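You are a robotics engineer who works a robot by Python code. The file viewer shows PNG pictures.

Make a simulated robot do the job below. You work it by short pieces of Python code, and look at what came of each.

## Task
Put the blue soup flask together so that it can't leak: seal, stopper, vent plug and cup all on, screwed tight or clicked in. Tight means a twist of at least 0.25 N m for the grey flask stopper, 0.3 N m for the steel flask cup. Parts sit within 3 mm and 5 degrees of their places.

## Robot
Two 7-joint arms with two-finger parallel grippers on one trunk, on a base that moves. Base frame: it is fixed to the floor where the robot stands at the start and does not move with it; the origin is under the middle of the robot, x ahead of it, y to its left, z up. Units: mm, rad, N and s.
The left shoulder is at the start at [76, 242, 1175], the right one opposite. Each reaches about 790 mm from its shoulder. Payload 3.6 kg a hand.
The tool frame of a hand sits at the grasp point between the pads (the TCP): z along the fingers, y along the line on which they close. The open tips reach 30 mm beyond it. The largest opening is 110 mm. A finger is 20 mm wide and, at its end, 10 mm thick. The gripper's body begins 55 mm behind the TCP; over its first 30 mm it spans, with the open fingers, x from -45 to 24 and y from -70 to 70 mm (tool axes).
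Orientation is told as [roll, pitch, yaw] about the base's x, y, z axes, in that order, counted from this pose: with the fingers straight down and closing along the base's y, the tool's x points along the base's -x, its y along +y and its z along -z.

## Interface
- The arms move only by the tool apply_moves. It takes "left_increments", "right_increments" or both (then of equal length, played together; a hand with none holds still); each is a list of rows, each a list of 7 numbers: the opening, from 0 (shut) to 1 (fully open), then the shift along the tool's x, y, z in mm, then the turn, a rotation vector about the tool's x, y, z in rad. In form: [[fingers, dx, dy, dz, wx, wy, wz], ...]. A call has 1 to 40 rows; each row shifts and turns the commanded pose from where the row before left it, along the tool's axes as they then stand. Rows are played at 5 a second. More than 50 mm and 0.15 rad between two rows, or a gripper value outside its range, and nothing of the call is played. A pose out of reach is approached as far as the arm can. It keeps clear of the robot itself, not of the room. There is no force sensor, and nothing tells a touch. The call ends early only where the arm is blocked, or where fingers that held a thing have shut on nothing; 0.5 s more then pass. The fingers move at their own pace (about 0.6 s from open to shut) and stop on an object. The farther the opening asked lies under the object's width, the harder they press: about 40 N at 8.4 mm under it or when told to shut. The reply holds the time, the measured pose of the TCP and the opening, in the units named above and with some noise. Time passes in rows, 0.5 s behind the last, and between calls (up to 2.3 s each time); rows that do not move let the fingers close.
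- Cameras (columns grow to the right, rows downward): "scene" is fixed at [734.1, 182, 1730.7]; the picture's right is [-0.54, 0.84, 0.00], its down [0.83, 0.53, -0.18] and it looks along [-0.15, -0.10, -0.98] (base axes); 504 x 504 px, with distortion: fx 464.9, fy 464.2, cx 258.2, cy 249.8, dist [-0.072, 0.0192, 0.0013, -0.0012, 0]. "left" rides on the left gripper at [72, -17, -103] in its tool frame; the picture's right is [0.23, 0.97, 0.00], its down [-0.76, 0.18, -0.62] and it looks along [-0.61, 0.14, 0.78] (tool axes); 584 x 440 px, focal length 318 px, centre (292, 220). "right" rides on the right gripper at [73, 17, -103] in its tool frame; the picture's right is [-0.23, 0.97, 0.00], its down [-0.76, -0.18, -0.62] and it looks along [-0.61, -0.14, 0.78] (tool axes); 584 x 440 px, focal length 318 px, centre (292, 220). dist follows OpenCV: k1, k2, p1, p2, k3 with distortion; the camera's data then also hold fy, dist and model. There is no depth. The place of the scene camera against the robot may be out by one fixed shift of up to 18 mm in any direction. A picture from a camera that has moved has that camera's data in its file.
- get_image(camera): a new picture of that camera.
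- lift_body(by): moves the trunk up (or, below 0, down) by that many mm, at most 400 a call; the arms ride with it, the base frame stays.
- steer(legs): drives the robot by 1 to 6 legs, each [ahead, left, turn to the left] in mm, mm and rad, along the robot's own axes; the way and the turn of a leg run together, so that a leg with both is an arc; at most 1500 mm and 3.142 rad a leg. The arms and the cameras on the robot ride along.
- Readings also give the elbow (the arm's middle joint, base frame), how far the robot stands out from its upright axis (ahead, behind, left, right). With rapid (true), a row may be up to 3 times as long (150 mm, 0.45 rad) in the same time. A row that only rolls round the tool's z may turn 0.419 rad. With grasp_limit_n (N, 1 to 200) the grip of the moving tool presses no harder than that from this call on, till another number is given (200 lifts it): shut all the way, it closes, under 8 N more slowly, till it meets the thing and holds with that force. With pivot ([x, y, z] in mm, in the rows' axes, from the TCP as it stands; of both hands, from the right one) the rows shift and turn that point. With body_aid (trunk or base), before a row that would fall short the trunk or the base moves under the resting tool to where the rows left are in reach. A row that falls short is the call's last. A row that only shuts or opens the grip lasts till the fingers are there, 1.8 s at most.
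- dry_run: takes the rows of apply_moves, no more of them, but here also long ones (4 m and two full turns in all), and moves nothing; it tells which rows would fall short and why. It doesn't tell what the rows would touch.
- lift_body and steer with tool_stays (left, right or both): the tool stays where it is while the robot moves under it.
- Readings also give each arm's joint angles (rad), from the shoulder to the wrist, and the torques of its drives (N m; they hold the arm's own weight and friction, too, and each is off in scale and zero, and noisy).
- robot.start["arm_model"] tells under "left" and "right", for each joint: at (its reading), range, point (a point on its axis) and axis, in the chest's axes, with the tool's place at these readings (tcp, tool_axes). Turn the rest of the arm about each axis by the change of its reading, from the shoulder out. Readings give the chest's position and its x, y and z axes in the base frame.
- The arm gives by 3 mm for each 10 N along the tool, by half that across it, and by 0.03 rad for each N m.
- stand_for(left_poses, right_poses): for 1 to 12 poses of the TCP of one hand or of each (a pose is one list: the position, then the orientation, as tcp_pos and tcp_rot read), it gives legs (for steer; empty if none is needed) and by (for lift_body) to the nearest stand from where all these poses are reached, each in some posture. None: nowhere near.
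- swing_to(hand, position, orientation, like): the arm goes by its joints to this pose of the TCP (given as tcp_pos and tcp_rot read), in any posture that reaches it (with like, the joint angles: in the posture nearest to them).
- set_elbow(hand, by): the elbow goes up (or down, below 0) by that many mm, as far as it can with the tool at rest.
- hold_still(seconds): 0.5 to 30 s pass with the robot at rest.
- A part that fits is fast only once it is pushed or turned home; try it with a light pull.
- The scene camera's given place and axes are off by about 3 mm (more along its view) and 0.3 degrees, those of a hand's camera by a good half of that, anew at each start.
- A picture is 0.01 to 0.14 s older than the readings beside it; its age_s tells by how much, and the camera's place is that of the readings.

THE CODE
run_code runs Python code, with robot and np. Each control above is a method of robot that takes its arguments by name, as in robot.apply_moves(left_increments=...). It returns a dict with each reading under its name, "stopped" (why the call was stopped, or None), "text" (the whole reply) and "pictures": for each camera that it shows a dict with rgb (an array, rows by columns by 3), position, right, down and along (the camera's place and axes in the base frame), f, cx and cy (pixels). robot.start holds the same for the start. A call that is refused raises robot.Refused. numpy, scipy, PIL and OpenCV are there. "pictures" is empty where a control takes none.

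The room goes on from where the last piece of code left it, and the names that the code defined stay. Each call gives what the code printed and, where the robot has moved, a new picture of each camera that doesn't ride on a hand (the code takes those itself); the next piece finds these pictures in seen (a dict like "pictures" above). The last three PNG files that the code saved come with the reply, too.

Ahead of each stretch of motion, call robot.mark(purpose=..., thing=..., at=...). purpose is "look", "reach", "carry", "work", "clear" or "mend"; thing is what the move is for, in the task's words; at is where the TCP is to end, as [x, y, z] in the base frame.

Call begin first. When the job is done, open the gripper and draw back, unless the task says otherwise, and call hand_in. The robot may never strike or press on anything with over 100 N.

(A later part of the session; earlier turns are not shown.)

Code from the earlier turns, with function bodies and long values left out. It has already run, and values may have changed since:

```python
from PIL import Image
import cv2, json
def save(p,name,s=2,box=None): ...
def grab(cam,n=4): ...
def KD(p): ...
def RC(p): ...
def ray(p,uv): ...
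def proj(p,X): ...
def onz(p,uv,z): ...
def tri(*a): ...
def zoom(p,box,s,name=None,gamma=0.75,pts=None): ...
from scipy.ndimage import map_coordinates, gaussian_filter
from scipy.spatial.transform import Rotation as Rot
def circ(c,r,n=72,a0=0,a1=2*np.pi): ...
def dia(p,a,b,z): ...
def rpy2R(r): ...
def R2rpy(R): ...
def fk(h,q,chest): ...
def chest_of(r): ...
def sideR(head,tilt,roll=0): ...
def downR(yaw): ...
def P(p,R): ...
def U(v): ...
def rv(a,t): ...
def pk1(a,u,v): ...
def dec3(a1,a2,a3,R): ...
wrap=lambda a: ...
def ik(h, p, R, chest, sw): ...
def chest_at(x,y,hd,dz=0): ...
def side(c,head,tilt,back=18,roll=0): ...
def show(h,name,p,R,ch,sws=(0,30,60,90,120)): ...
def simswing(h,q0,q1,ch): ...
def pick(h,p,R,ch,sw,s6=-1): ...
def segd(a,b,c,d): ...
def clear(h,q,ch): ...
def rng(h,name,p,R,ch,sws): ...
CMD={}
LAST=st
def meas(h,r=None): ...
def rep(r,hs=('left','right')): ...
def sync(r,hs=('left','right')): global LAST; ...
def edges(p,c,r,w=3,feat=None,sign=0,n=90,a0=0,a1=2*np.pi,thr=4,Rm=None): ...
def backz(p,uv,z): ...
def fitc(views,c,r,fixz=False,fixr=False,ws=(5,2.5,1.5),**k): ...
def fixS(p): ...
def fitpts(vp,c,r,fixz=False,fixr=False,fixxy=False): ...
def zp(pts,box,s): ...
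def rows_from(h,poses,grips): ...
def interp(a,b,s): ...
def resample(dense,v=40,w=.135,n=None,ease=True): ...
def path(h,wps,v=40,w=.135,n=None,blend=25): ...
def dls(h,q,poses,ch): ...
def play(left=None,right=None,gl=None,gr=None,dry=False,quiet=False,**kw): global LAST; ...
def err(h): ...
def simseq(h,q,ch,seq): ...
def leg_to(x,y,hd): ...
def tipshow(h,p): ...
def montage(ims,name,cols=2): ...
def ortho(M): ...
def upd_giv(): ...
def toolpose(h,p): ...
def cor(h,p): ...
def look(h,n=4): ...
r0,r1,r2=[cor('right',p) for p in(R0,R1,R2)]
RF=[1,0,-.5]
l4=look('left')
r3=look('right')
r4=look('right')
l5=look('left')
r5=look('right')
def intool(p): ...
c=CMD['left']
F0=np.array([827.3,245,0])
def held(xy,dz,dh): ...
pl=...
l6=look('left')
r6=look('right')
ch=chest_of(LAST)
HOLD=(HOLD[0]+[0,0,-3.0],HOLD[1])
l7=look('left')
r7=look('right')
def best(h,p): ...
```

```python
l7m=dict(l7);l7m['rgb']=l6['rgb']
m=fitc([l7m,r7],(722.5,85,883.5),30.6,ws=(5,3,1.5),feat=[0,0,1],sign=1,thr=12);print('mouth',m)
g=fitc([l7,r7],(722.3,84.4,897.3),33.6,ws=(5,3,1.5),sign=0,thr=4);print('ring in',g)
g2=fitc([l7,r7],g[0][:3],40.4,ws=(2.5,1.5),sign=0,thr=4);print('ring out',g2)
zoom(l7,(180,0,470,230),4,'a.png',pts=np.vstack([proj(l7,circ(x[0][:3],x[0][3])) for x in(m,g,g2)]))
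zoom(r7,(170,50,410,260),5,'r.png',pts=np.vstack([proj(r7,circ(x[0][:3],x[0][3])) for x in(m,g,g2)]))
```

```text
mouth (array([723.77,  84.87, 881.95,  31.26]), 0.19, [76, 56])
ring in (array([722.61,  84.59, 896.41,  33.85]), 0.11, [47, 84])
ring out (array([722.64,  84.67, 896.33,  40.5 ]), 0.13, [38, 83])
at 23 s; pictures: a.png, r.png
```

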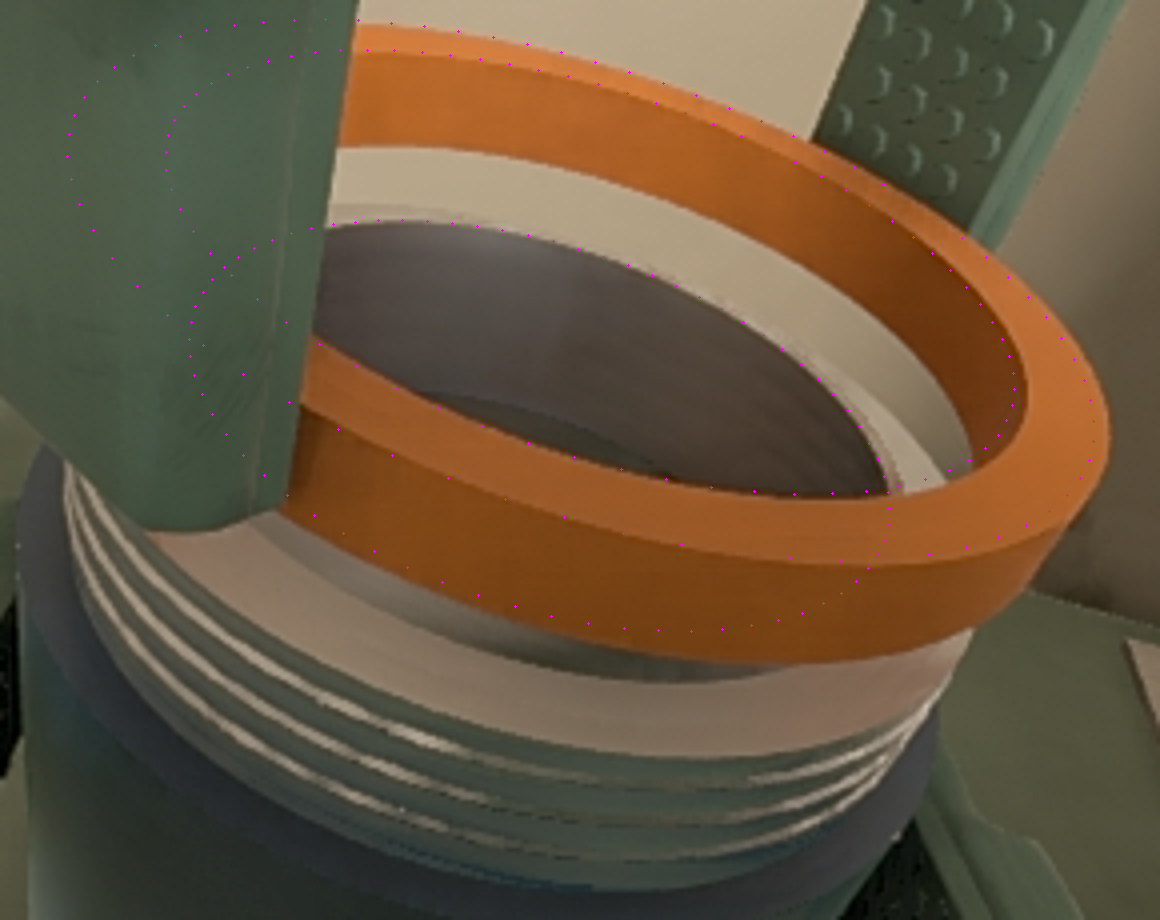

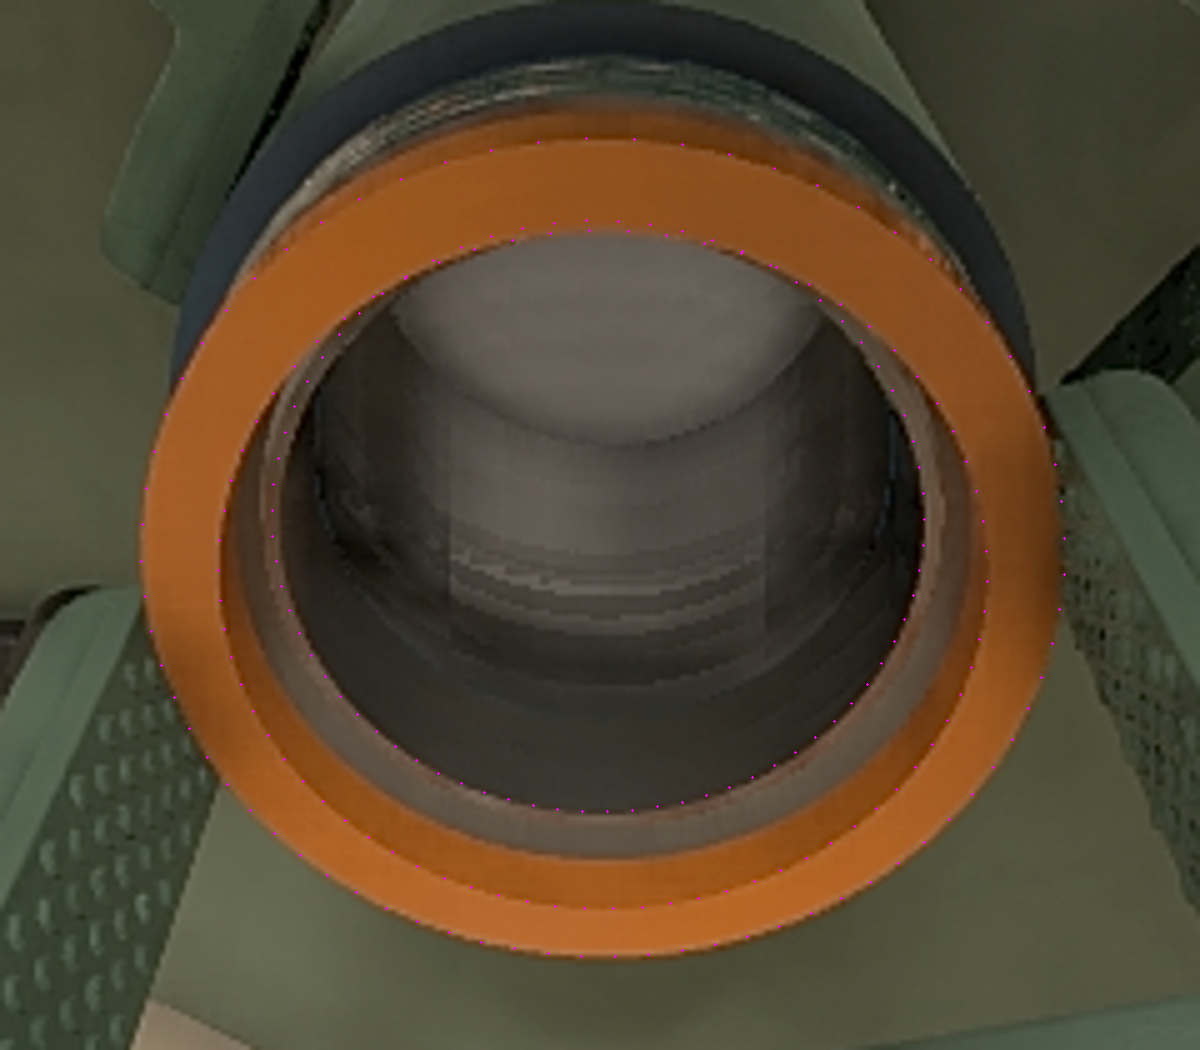

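```python
WX=np.array([723.2,84.2]);Rr=downR(.9)
def atW(z,R=None,d=(0,0)): return (np.array([WX[0]+d[0],WX[1]+d[1],z]),CMD['right'][1] if R is None else R)
robot.mark(purpose='work',thing='seal',at=[723.2,84.2,908])
play(right=[atW(z) for z in(917,914,911,908)])
l8=look('left');r8=look('right');print(best('right',r8),LAST['left_joint torques'])
g=fitc([l8,r8],(723.7,84.8,886),33.8,ws=(4,2,1.5),sign=0,thr=4);print('ring in',g)
g2=fitc([l8,r8],g[0][:3],40.5,ws=(2.5,1.5),sign=0,thr=4);print('ring out',g2)
zoom(l8,(180,20,470,250),4,'a.png');zoom(r8,(170,50,410,260),5,'r.png')
```

```text
t 23.8 stopped None base [243.9, -147.1, 0.522] chest [293.7, -117.8, 1178.2]
right [723.9, 85.1, 911.5] [-0.002, -0.004, 0.9] w 80.5 elb [718.9, -191.8, 1187.4] 
   q [1.791, 0.201, -1.913, 1.372, -1.88, 1.499, -2.813] tq [9.36, 0.78, 7.51, 1.4, 0.3, 0.07, -0.07]
   err right [0.7 0.9 3.5] [ 1.89 -4.05 -0.  ]
[723.37  84.81 911.36] [9.62, -2.14, 1.01, 5.72, 0.0, -0.35, -0.07]
ring in (array([723.46,  84.94, 887.38,  33.63]), 0.08, [65, 81])
ring out (array([723.44,  84.93, 887.39,  40.25]), 0.09, [64, 87])
at 24 s; pictures: scene, a.png, r.png
```

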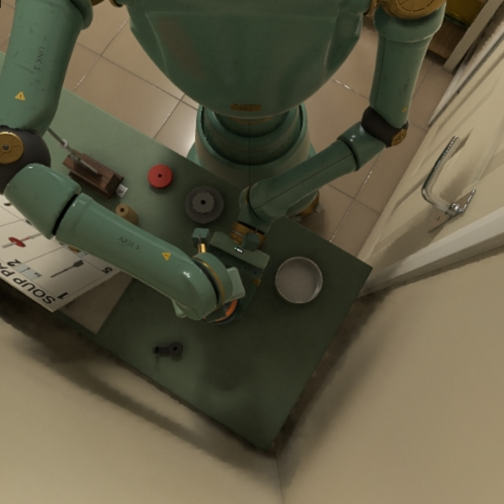

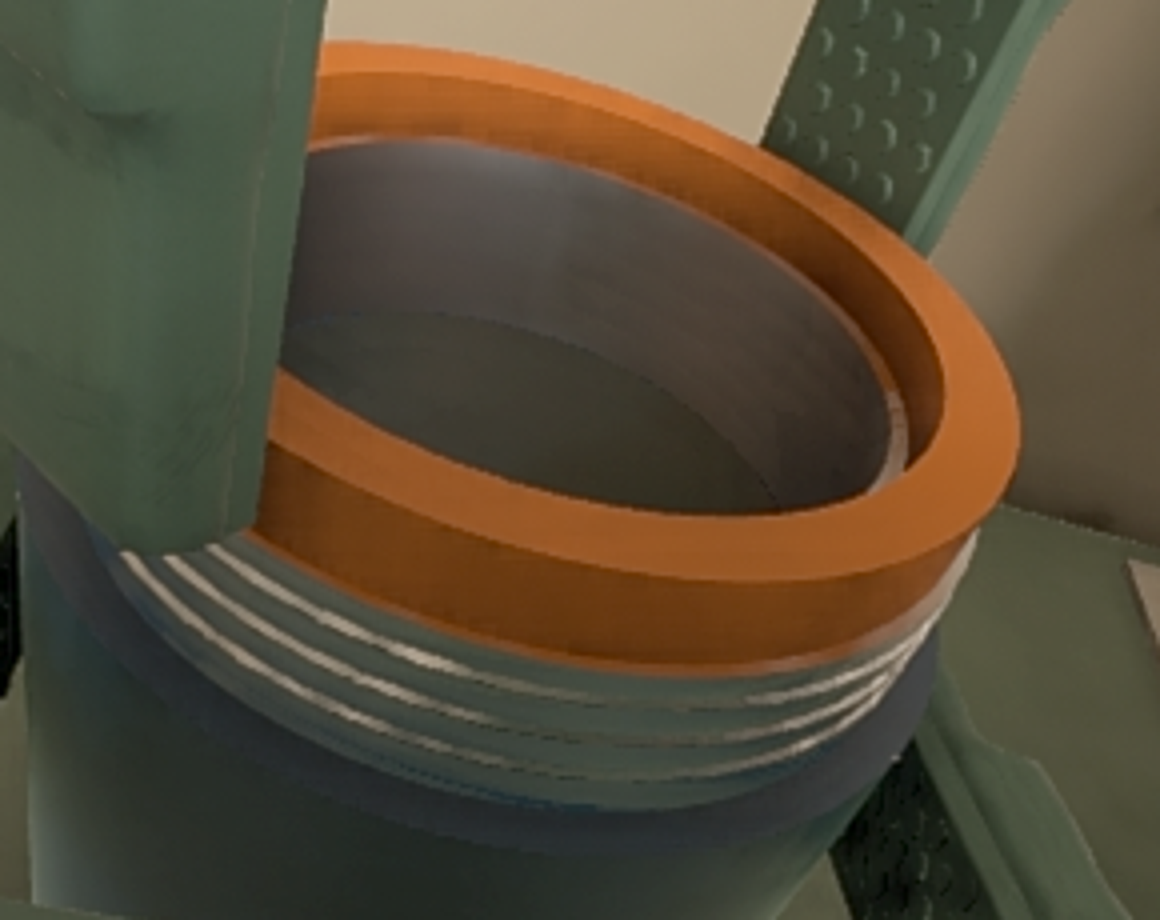

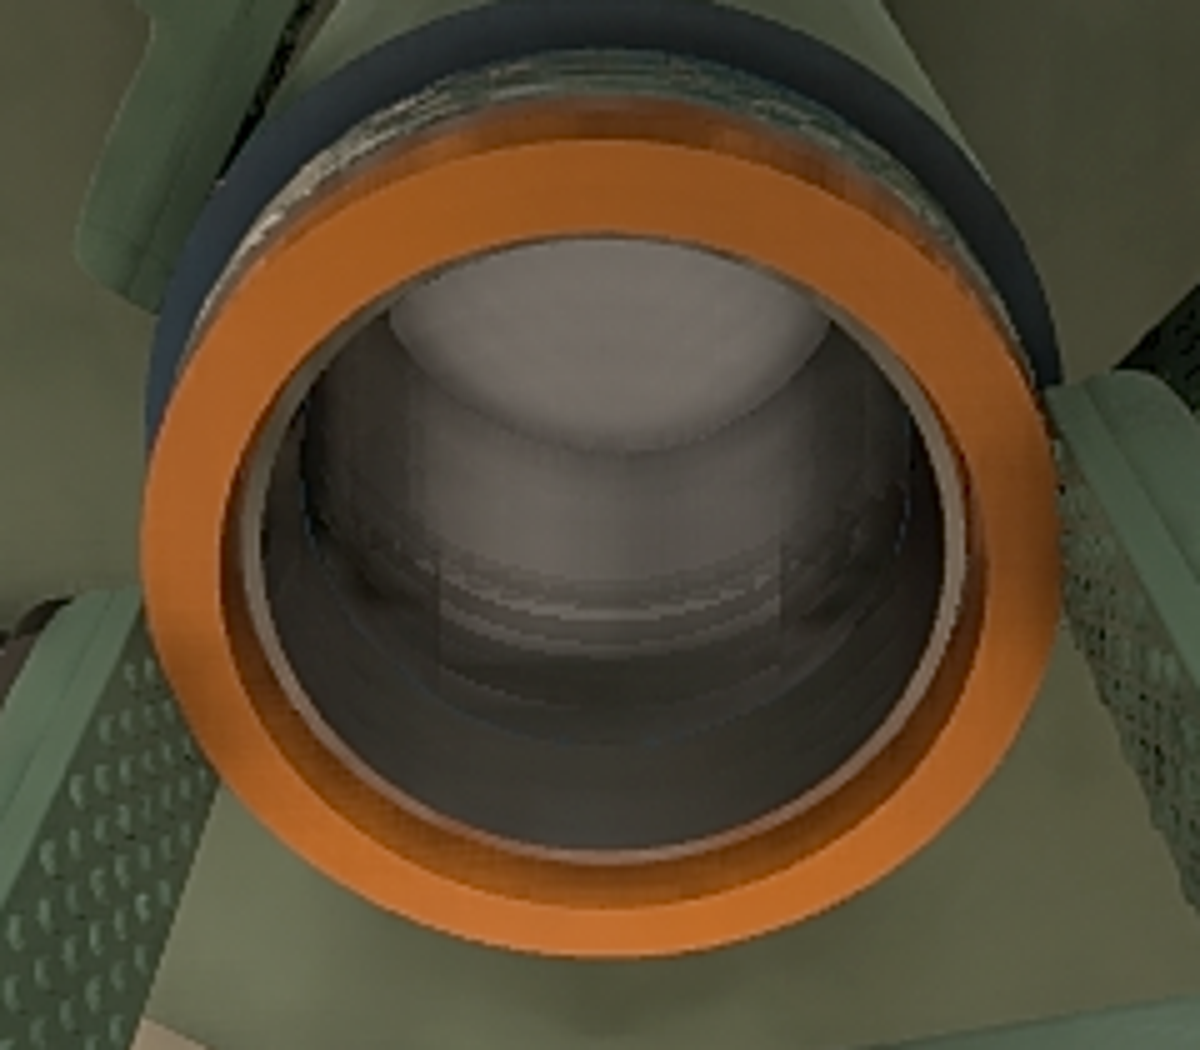

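```python
l8m=dict(l8);l8m['rgb']=l6['rgb']
cx_=g[0][:2]
def fitz(p,z,r,fixr=False,w=2,**k):
    x=(*cx_,z,r)
    for ww in(w,1.2):
        x=fitpts([(p,edges(p,x[:3],x[3],ww,**k))],x[:3],x[3],fixxy=True,fixr=fixr)[0]
    return x
print('mouth',fitz(l8m,882.3,31.2,sign=1,w=4),'seat',fitz(l8m,879.5,41.5,w=3))
print('ring bottom',fitpts([(l8,zp([(300,555),(400,605),(520,640),(650,661),(780,660),(880,630),(950,570)],(180,20),4))],(*cx_,880),40.3,fixxy=True,fixr=True))
print('seat now',fitpts([(l8,zp([(300,565),(400,614),(520,650),(650,673),(780,673),(880,643)],(180,20),4))],(*cx_,880),41.5,fixxy=True,fixr=True))
montage([zoom(l8,(330,130,450,230),6),zoom(l6,(330,130,450,230),6)],'a.png')
```

```text
mouth [723.46  84.94 882.18  31.12] seat [723.46  84.94 879.16  41.28]
ring bottom (array([723.46,  84.94, 879.74,  40.3 ]), np.float64(0.31))
seat now (array([723.46,  84.94, 879.93,  41.5 ]), np.float64(0.45))
at 24 s; pictures: a.png
```

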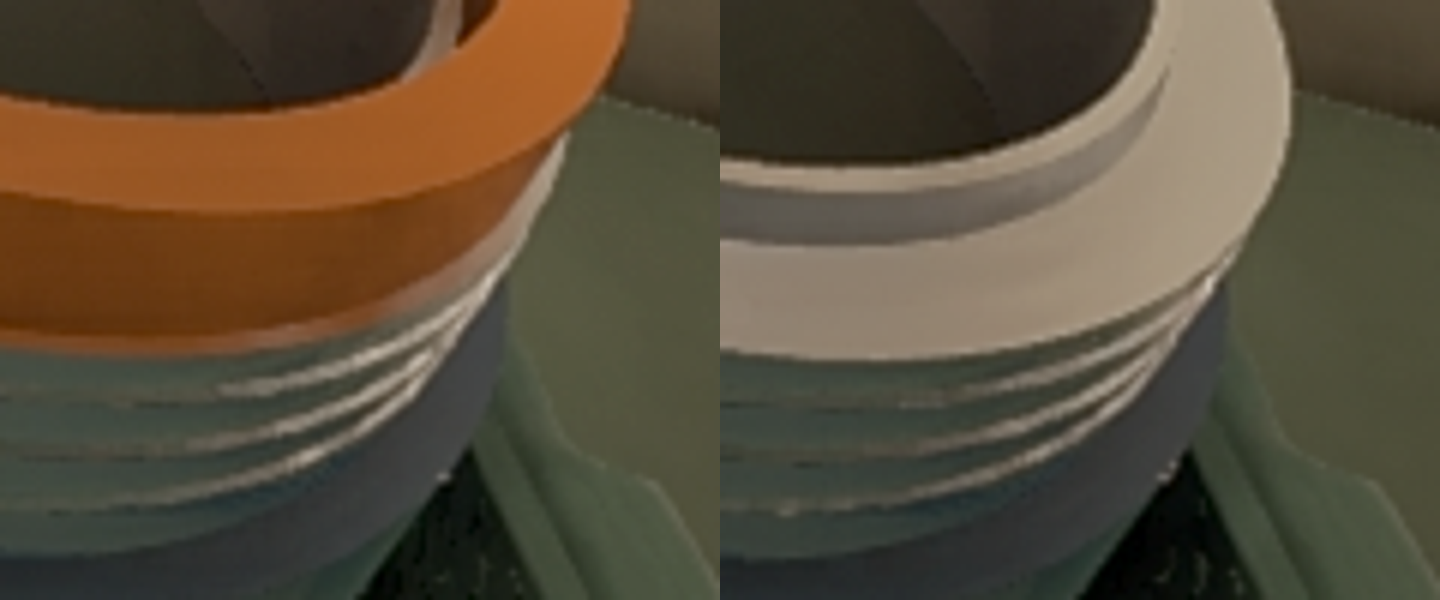

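```python
print('flange',fitc([r0,r1],(568.4,-54.8,780),40.5,ws=(4,2,1.5),feat=[0,-1,1],sign=-1,thr=3))
robot.mark(purpose='clear',thing='seal',at=[723,84,950])
rel=[atW(910.5),atW(911),atW(911)]
c0_=CMD['right'];CMD['right']=rel[-1]
pr=path('right',[atW(955),((700,-20,955),downR(1.15)),((570,-58,880),downR(1.6))],v=40,blend=35);CMD['right']=c0_
qs=dls('right',LAST['right_joint angles'],pr,chest_of(LAST));print([round(clear('right',q,chest_of(LAST))) for q in qs],qs[-1])
play(right=rel+pr[:1],gr=[.68,.84,.84,.84],quiet=True)
robot.mark(purpose='reach',thing='grey flask stopper',at=[568,-55,812])
play(right=pr[1:],gr=[.84,.8,.7,.6])
r9=look('right');l9=look('left');save(r9,'r.png');save(l9,'l.png');print(clear('right',LAST['right_joint angles'],chest_of(LAST)),best('right',r9),r9['tool'][0])
```

```text
flange (array([568.58, -54.41, 783.09,  41.12]), 0.33, [50, 26])
[76, 80, 78, 77, 75, 70, 65, 59, 56] [ 1.81  0.43 -2.06  2.25 -2.19  1.39 -2.76]
t 27.5 stopped None base [243.9, -147.1, 0.522] chest [294.0, -117.6, 1178.0]
right [570.6, -58.0, 880.7] [0.006, -0.002, 1.599] w 66.2 elb [739.7, -265.1, 1190.8] 
   q [1.827, 0.424, -2.065, 2.253, -2.183, 1.372, -2.752] tq [8.49, 1.34, 9.46, 3.69, -0.08, 0.01, -0.14]
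   err right [0.6 0.  0.7] [ 1.83  6.05 -0.99]
57.49550156669726 [570.08 -57.74 880.84] [570.04 -56.57 880.79]
at 27 s; pictures: scene, r.png, l.png
```

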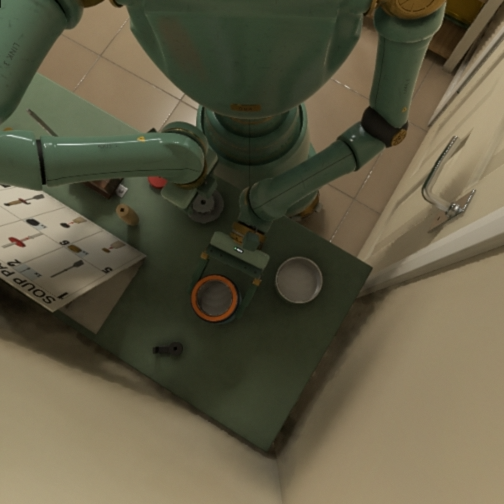

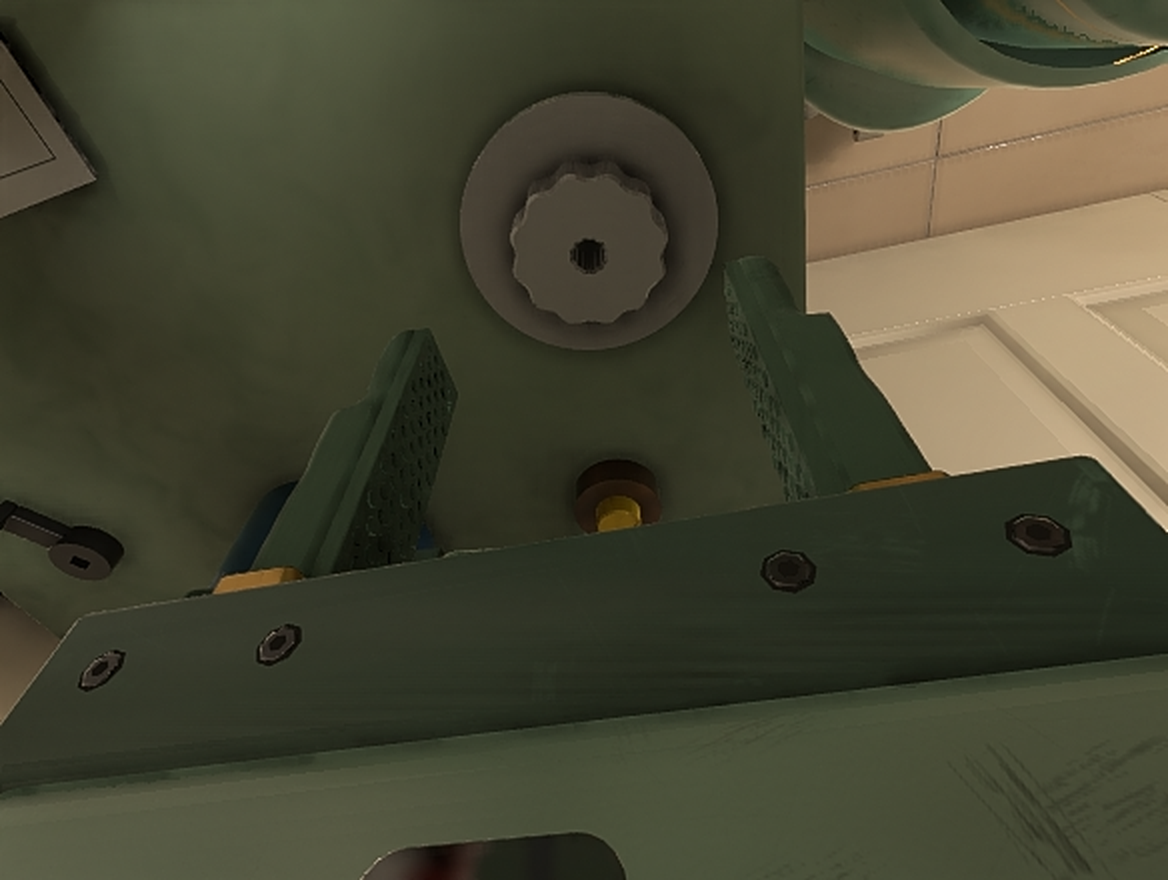

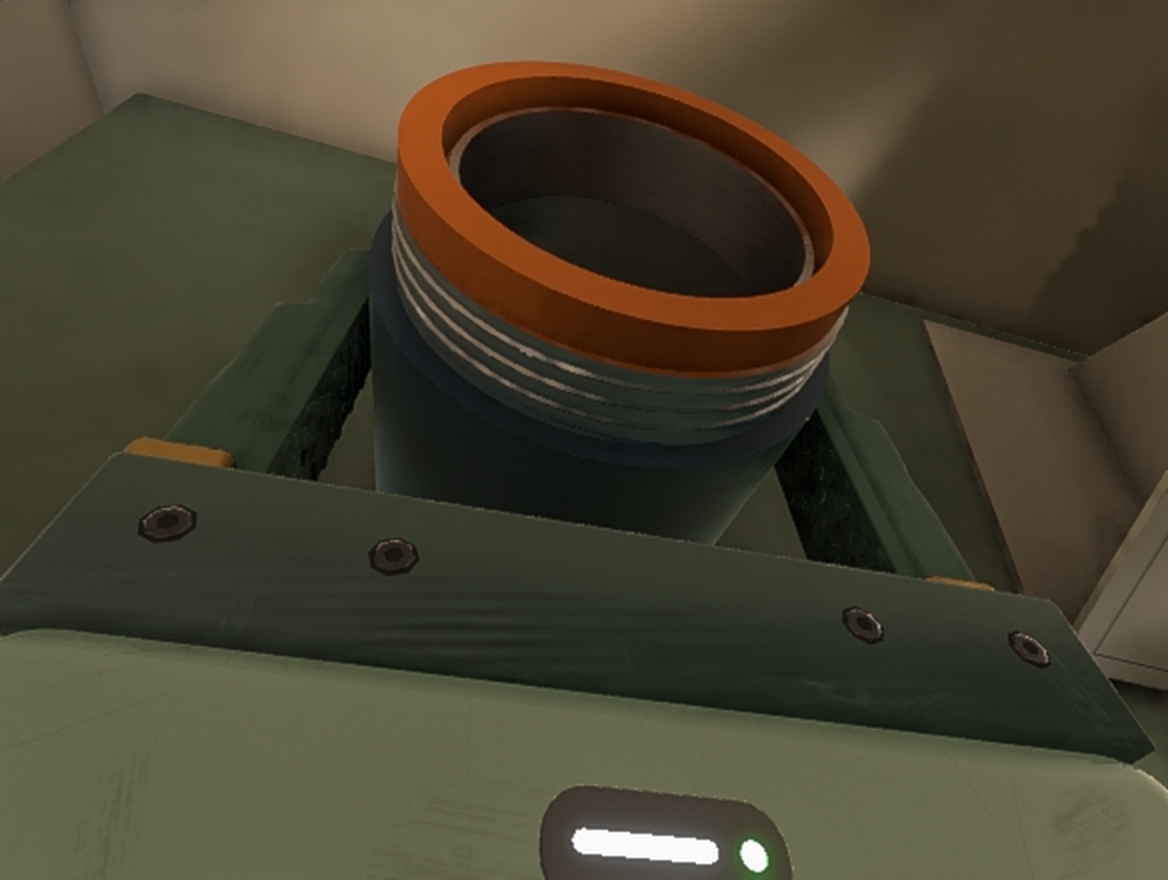

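```python
def rebest(h,p):
    d=best(h,p)-p['tool'][0];q=dict(p);q['position']=p['position']+d;q['tool']=(p['tool'][0]+d,p['tool'][1]);return q
r9=rebest('right',r9)
print('hole',tri((r0,(328.3,176.2)),(r1,(464.9,54.8)),(r9,(293.8,127.8))))
ho=fitc([r9],(568.4,-54.8,798),4.7,fixz=True,ws=(4,2,1.5),sign=1);print(ho)
fl=fitc([r9],(568.4,-54.8,783),41,fixz=True,ws=(4,2,1.5),feat=[0,0,1],sign=-1);print(fl)
cx_=ho[0][:2];print('flange z',fitz(r9,783,41,feat=[0,0,1],sign=-1))
def topview(p,c,R=35,s=14):
    t=np.arange(-R,R,1/s);X,Y=np.meshgrid(t,-t);uv=proj(p,np.c_[X.ravel()+c[0],Y.ravel()+c[1],np.full(X.size,c[2])]).astype(np.float32)
    return cv2.remap((255*(p['rgb']/255.)**.6).astype(np.uint8),uv[:,0].reshape(X.shape),uv[:,1].reshape(X.shape),cv2.INTER_CUBIC)
Image.fromarray(topview(r9,ho[0][:3])).save('a.png')
zoom(r9,(220,35,370,185),7,'b.png',.55,pts=np.vstack([proj(r9,circ((*cx_,z),22)) for z in(798,783)]))
```

```text
hole (array([568.4, -54.5, 798.1]), [0.5, 0.3, 0.7])
(array([568.84, -53.62, 798.  ,   5.4 ]), 0.16, [80])
(array([568.47, -53.59, 783.  ,  40.65]), 0.09, [87])
flange z [568.84 -53.62 782.68  40.84]
at 27 s; pictures: a.png, b.png
```

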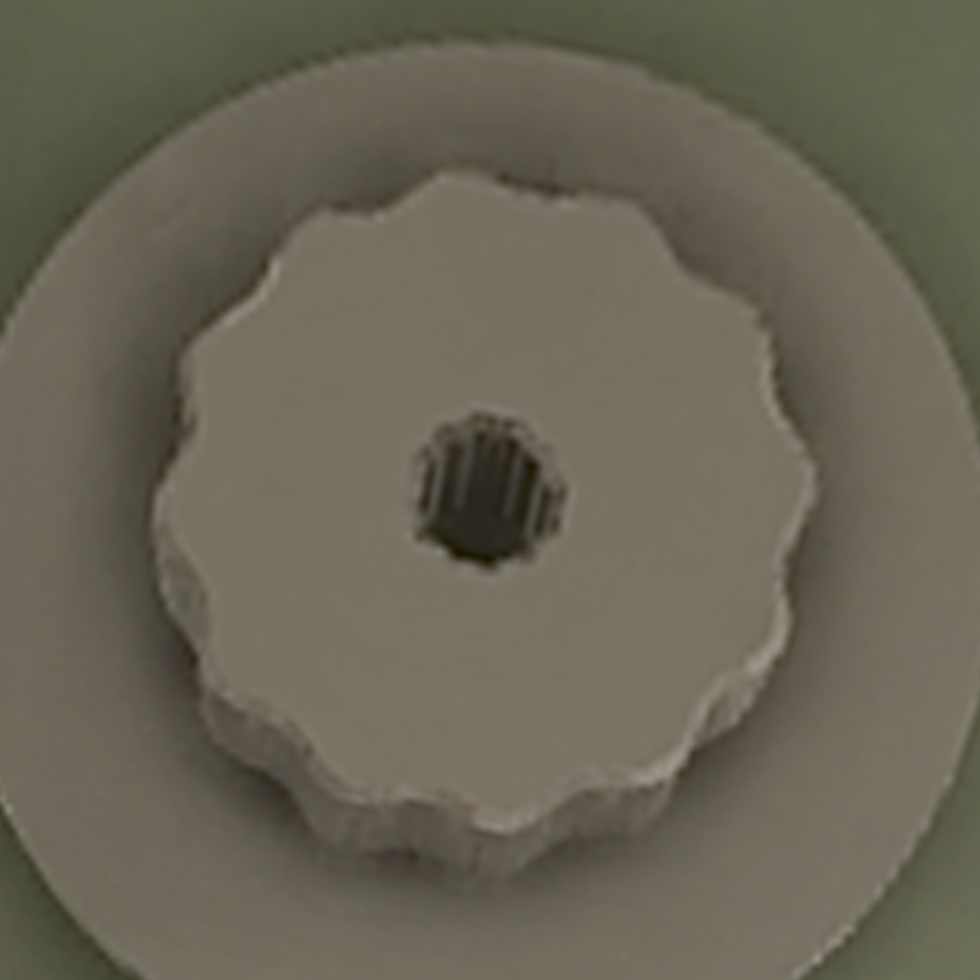

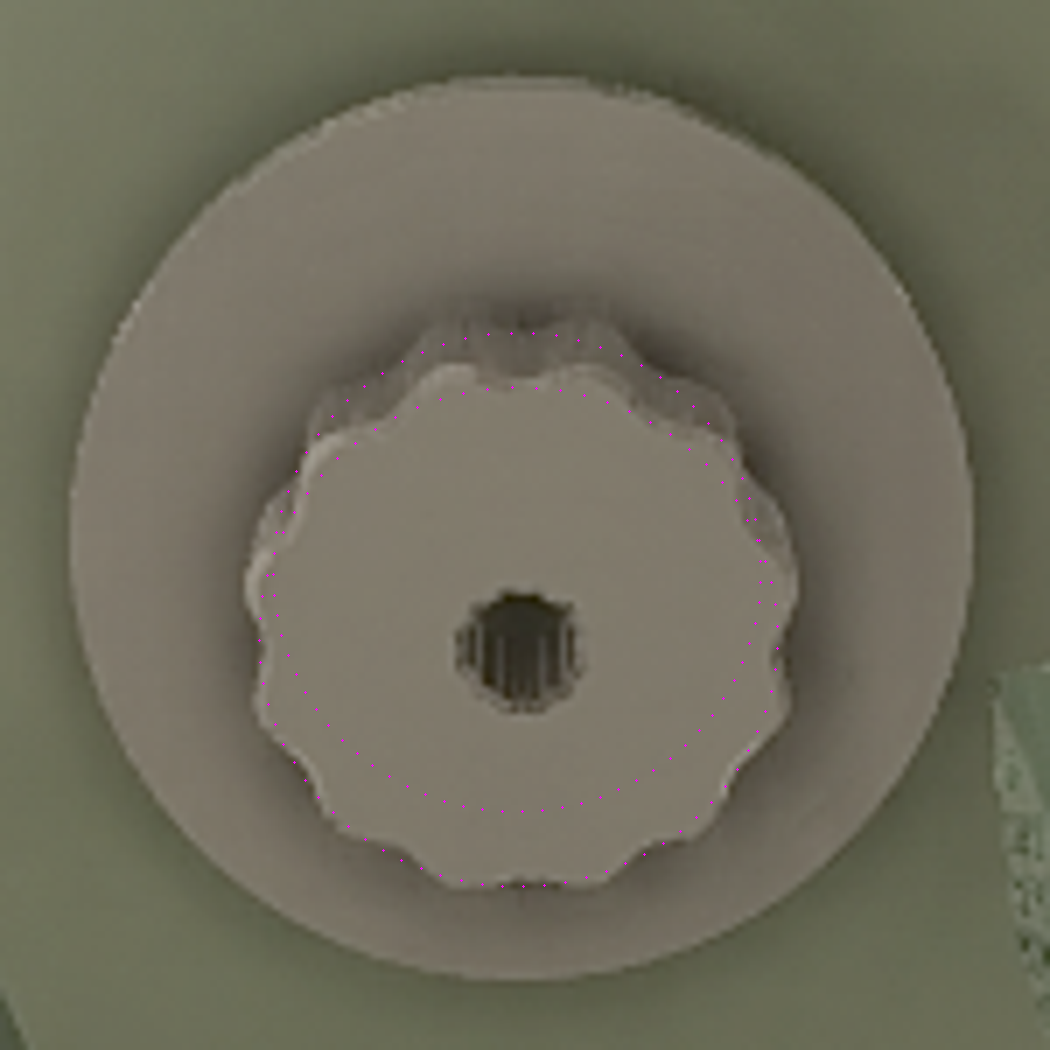

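```python
pr=path('right',[((568.6,-54.4,835),downR(1.374)),((568.6,-54.4,814.3),downR(1.374))],v=22,blend=8)
play(right=pr,quiet=True);print(best('right',look('right',1)),clear('right',LAST['right_joint angles'],chest_of(LAST)))
play(right=[CMD['right']]*2,gr=[.44,0])
r10=look('right');t10=intool(r10)
print(best('right',r10),fitc([t10],(0,0,-32),40.8,fixr=True,ws=(5,2,1.5),feat=[0,0,1],sign=-1),fitc([t10],(0,0,-17),5.3,fixz=True,ws=(5,2,1.5),sign=1))
save(r10,'r.png')
```

```text
[568.8  -54.8  815.89] 21.279967416058952
t 30.4 stopped None base [243.9, -147.1, 0.522] chest [293.8, -117.8, 1178.0]
right [568.2, -54.7, 815.1] [-0.001, -0.003, 1.372] w 47.2 elb [736.5, -254.5, 1134.6] 
   q [1.639, 0.394, -2.107, 2.14, -2.361, 1.358, -2.517] tq [7.88, 0.9, 7.98, 3.14, -0.19, -0.1, -0.15]
   err right [-0.4 -0.3  0.8] [ 2.74 -1.57 -2.  ]
[568.12 -55.   815.62] (array([  0.18,   0.15, -33.33,  40.8 ]), 0.18, [53]) (array([ -1.33,   0.09, -17.  ,   4.59]), 0.1, [80])
at 30 s; pictures: scene, r.png
```

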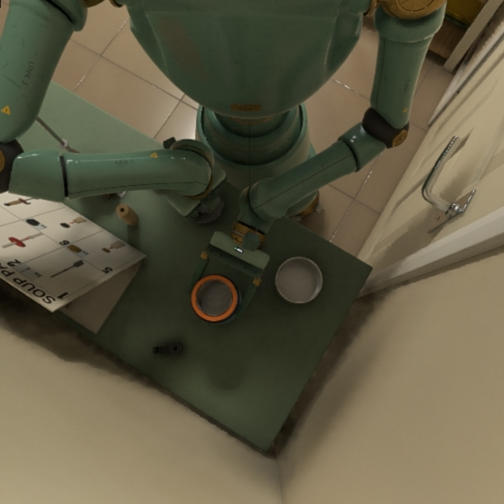

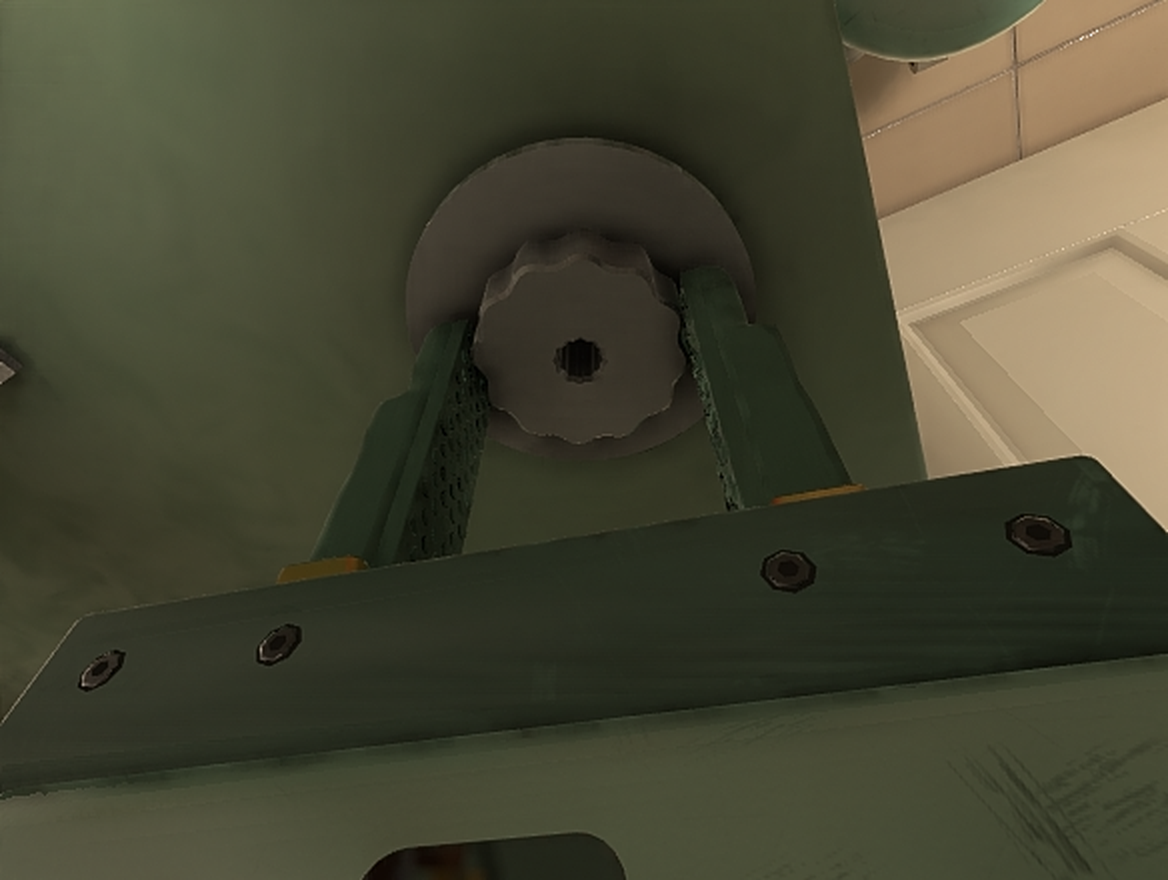

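```python
robot.mark(purpose='carry',thing='grey flask stopper',at=[723.2,84.4,930])
pr=path('right',[((572,-57,890),downR(1.374)),((690,-22,963),downR(1.05)),atW(963,downR(.95)),atW(946,downR(.95))],v=38,blend=35)
play(right=pr)
r11=look('right');l11=look('left');save(l11,'l.png');save(r11,'r.png');print(best('right',r11))
t11=intool(r11);print(fitc([t11],(0,0,-33),40.8,fixr=True,ws=(3,2,1.5),feat=[0,0,1],sign=0))
```

```text
t 32.9 stopped None base [243.9, -147.2, 0.522] chest [293.9, -117.6, 1178.0]
right [722.7, 84.1, 944.8] [-0.002, 0.0, 0.95] w 47.2 elb [718.9, -196.4, 1207.1] 
   q [1.859, 0.213, -1.899, 1.395, -1.843, 1.552, -2.89] tq [12.68, 2.08, 10.69, 0.36, -0.06, 0.01, -0.03]
   err right [-0.5 -0.1 -1.2] [-1.16 -1.63  0.  ]
[722.91  84.16 944.93]
(array([  0.2 ,   0.07, -33.29,  40.8 ]), 0.16, [64])
at 33 s; pictures: scene, l.png, r.png
```

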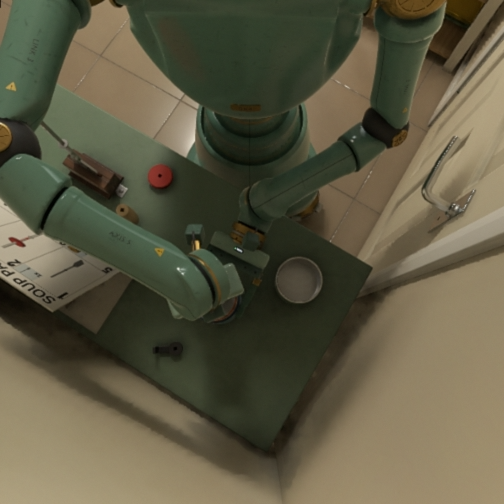

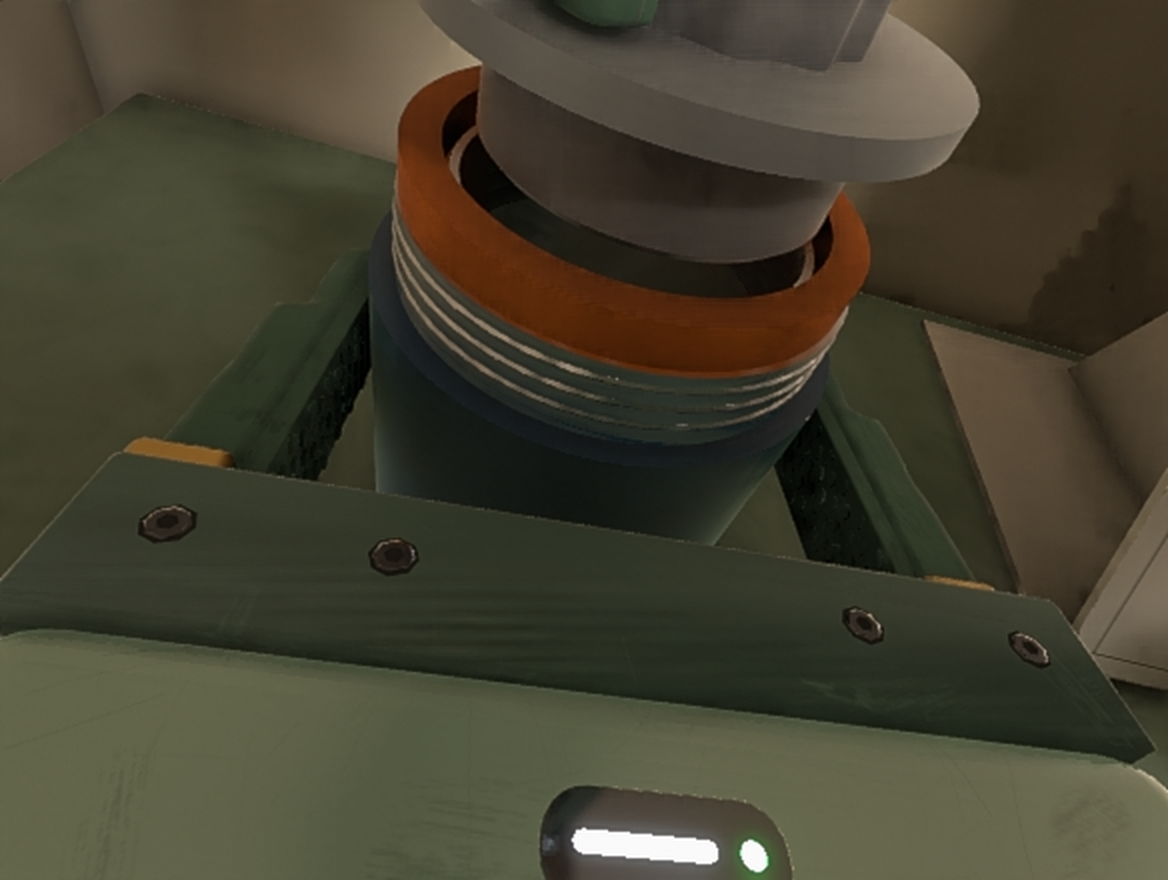

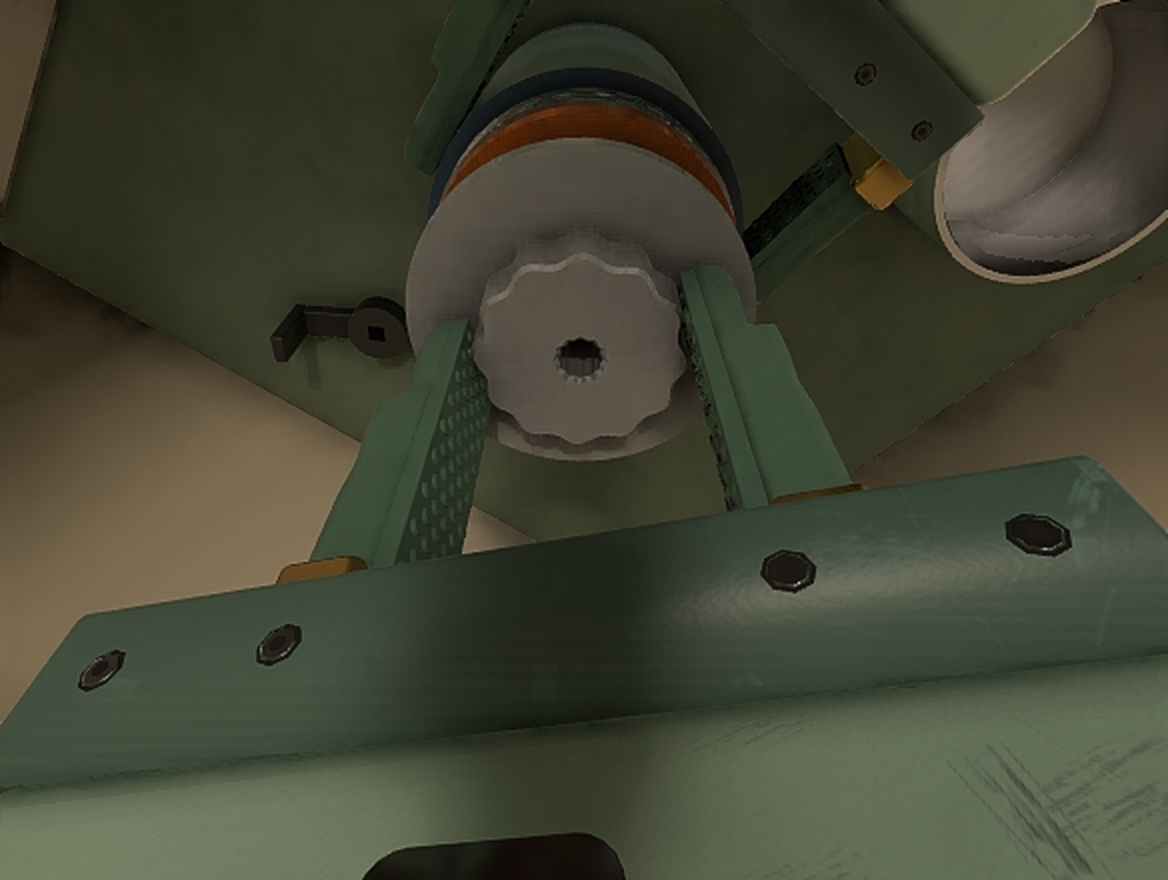

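```python
def asl8(p): q=dict(l8);q['rgb']=p['rgb'];return q
cx_=np.array([723.46,84.94]);q_=asl8(l11)
ft=fitpts([(q_,zp([(470,12),(560,60),(680,105),(800,133),(900,138),(960,125),(979,102),(950,55),(900,18)],(0,0),2))],(*cx_,911.6),40.8,fixr=True);print('flange',ft)
print('spigot',fitpts([(q_,zp([(478,135),(500,170),(560,217),(640,250),(720,263),(780,255),(815,235)],(0,0),2))],(*ft[0][:2],890),30,fixxy=True))
print('flange under',fitpts([(q_,zp([(440,30),(500,75),(600,125),(720,163),(850,181),(920,175),(948,157)],(0,0),2))],(*ft[0][:2],907),40.8,fixxy=True,fixr=True))
WX=np.array([723.5,84.6])
play(right=[atW(z) for z in(941,936,932,929)])
r12=look('right');l12=look('left');save(l12,'l.png');print(best('right',r12),LAST['left_joint torques'])
```

```text
flange (array([721.68,  86.45, 913.88,  40.8 ]), np.float64(0.47))
spigot (array([721.68,  86.45, 892.42,  31.17]), np.float64(3.75))
flange under (array([721.68,  86.45, 909.65,  40.8 ]), np.float64(2.12))
t 33.8 stopped None base [243.9, -147.1, 0.522] chest [293.0, -118.0, 1177.8]
right [723.4, 83.5, 931.8] [-0.002, -0.002, 0.95] w 47.2 elb [720.6, -195.9, 1195.9] 
   q [1.833, 0.209, -1.906, 1.388, -1.854, 1.527, -2.88] tq [9.91, 2.62, 7.31, -0.19, -0.58, -0.1, -0.18]
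   err right [-0.1 -1.1  2.8] [ 0.46 -2.79 -0.  ]
[723.3   83.72 931.99] [10.84, -2.29, 1.47, 5.54, -0.09, -0.12, -0.04]
at 34 s; pictures: scene, l.png
```

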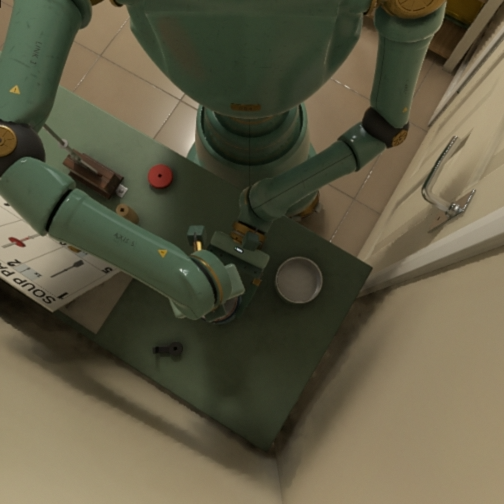

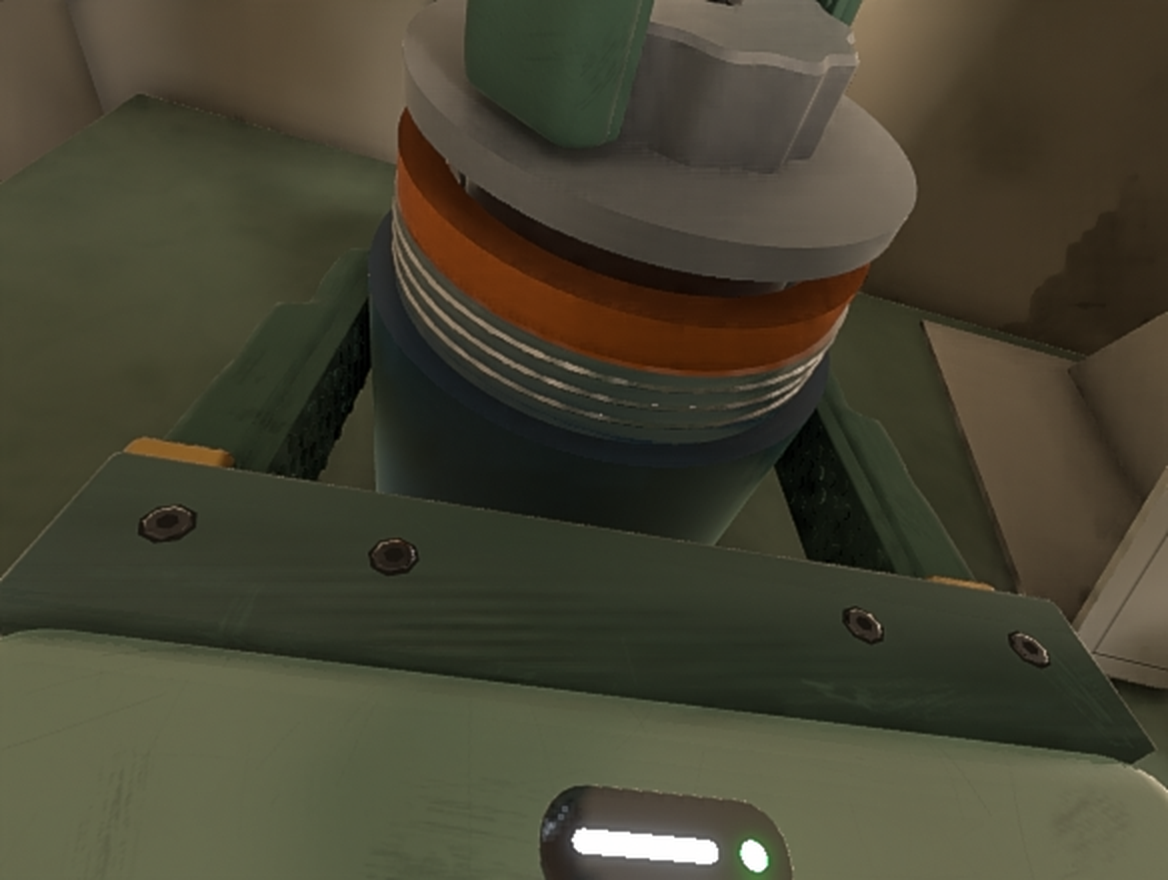

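```python
def prof(p,r,z0,z1,a0=170,a1=215,feat=[.33,.34,.33]):
    q=asl8(p);zs=np.arange(z0,z1,.05);F=q['rgb'].astype(float)@np.array(feat);out=[]
    for z in zs:
        uv=proj(q,circ((*cx_,z),r,25,np.radians(a0),np.radians(a1)));out.append(map_coordinates(F,[uv[:,1],uv[:,0]],order=1).mean())
    return zs,np.array(out)
from scipy.signal import find_peaks
def zedges(p,r=40.6,z0=876,z1=904,th=.25,**k):
    zs,f=prof(p,r,z0,z1,**k);g=np.gradient(gaussian_filter(f,3));pk=find_peaks(np.abs(g),height=th)[0];return [(round(float(zs[i]),2),round(float(g[i]),1)) for i in pk]
print(zedges(l12))
YAW=.95;ZC=929.
def turn(da,dz,step=.36,g=None,quiet=True):
    global YAW,ZC
    n=max(1,int(np.ceil(abs(da)/step)));ps=[atW(ZC-dz*(i+1)/n,downR(YAW-da*(i+1)/n)) for i in range(n)]
    YAW-=da;ZC-=dz;play(right=ps,gr=g,quiet=True)
    e=err('right');print('yaw %.2f'%YAW,'tcp',LAST['right_tcp_pos'],'err',*e,'j7',LAST['right_joint angles'][6],'tq',LAST['right_joint torques'],'w',LAST['right_width'],'\n  elb',LAST['right_elbow'],'Ltq',LAST['left_joint torques'],LAST['left_tcp_pos'])
robot.mark(purpose='work',thing='grey flask stopper',at=[723.5,84.6,925])
turn(2.1,1.0)
l13=look('left');save(l13,'l.png');print(zedges(l13))
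```

```text
[(876.15, 0.5), (876.9, -1.7), (879.0, 0.6), (880.1, -1.6), (887.9, -1.0), (892.3, -0.8), (895.55, 3.7), (900.45, 2.0)]
yaw -1.15 tcp [722.8, 82.6, 931.1] err [-0.7 -2.   3.1] [-2.64  1.01 -1.  ] j7 -0.836 tq [10.72, 0.98, 8.1, 0.94, -0.74, -0.66, -0.04] w 47.2 
  elb [724.1, -200.0, 1168.6] Ltq [8.96, -2.98, 1.8, 5.88, -0.15, -0.34, -0.09] [706.2, 81.5, 845.2]
[(876.15, 0.4), (876.8, -1.7), (878.85, 0.5), (880.05, -1.4), (887.85, -1.1), (892.3, -0.7), (894.2, 4.1), (899.25, 0.5), (902.6, -0.3)]
at 36 s; pictures: scene, l.png
```

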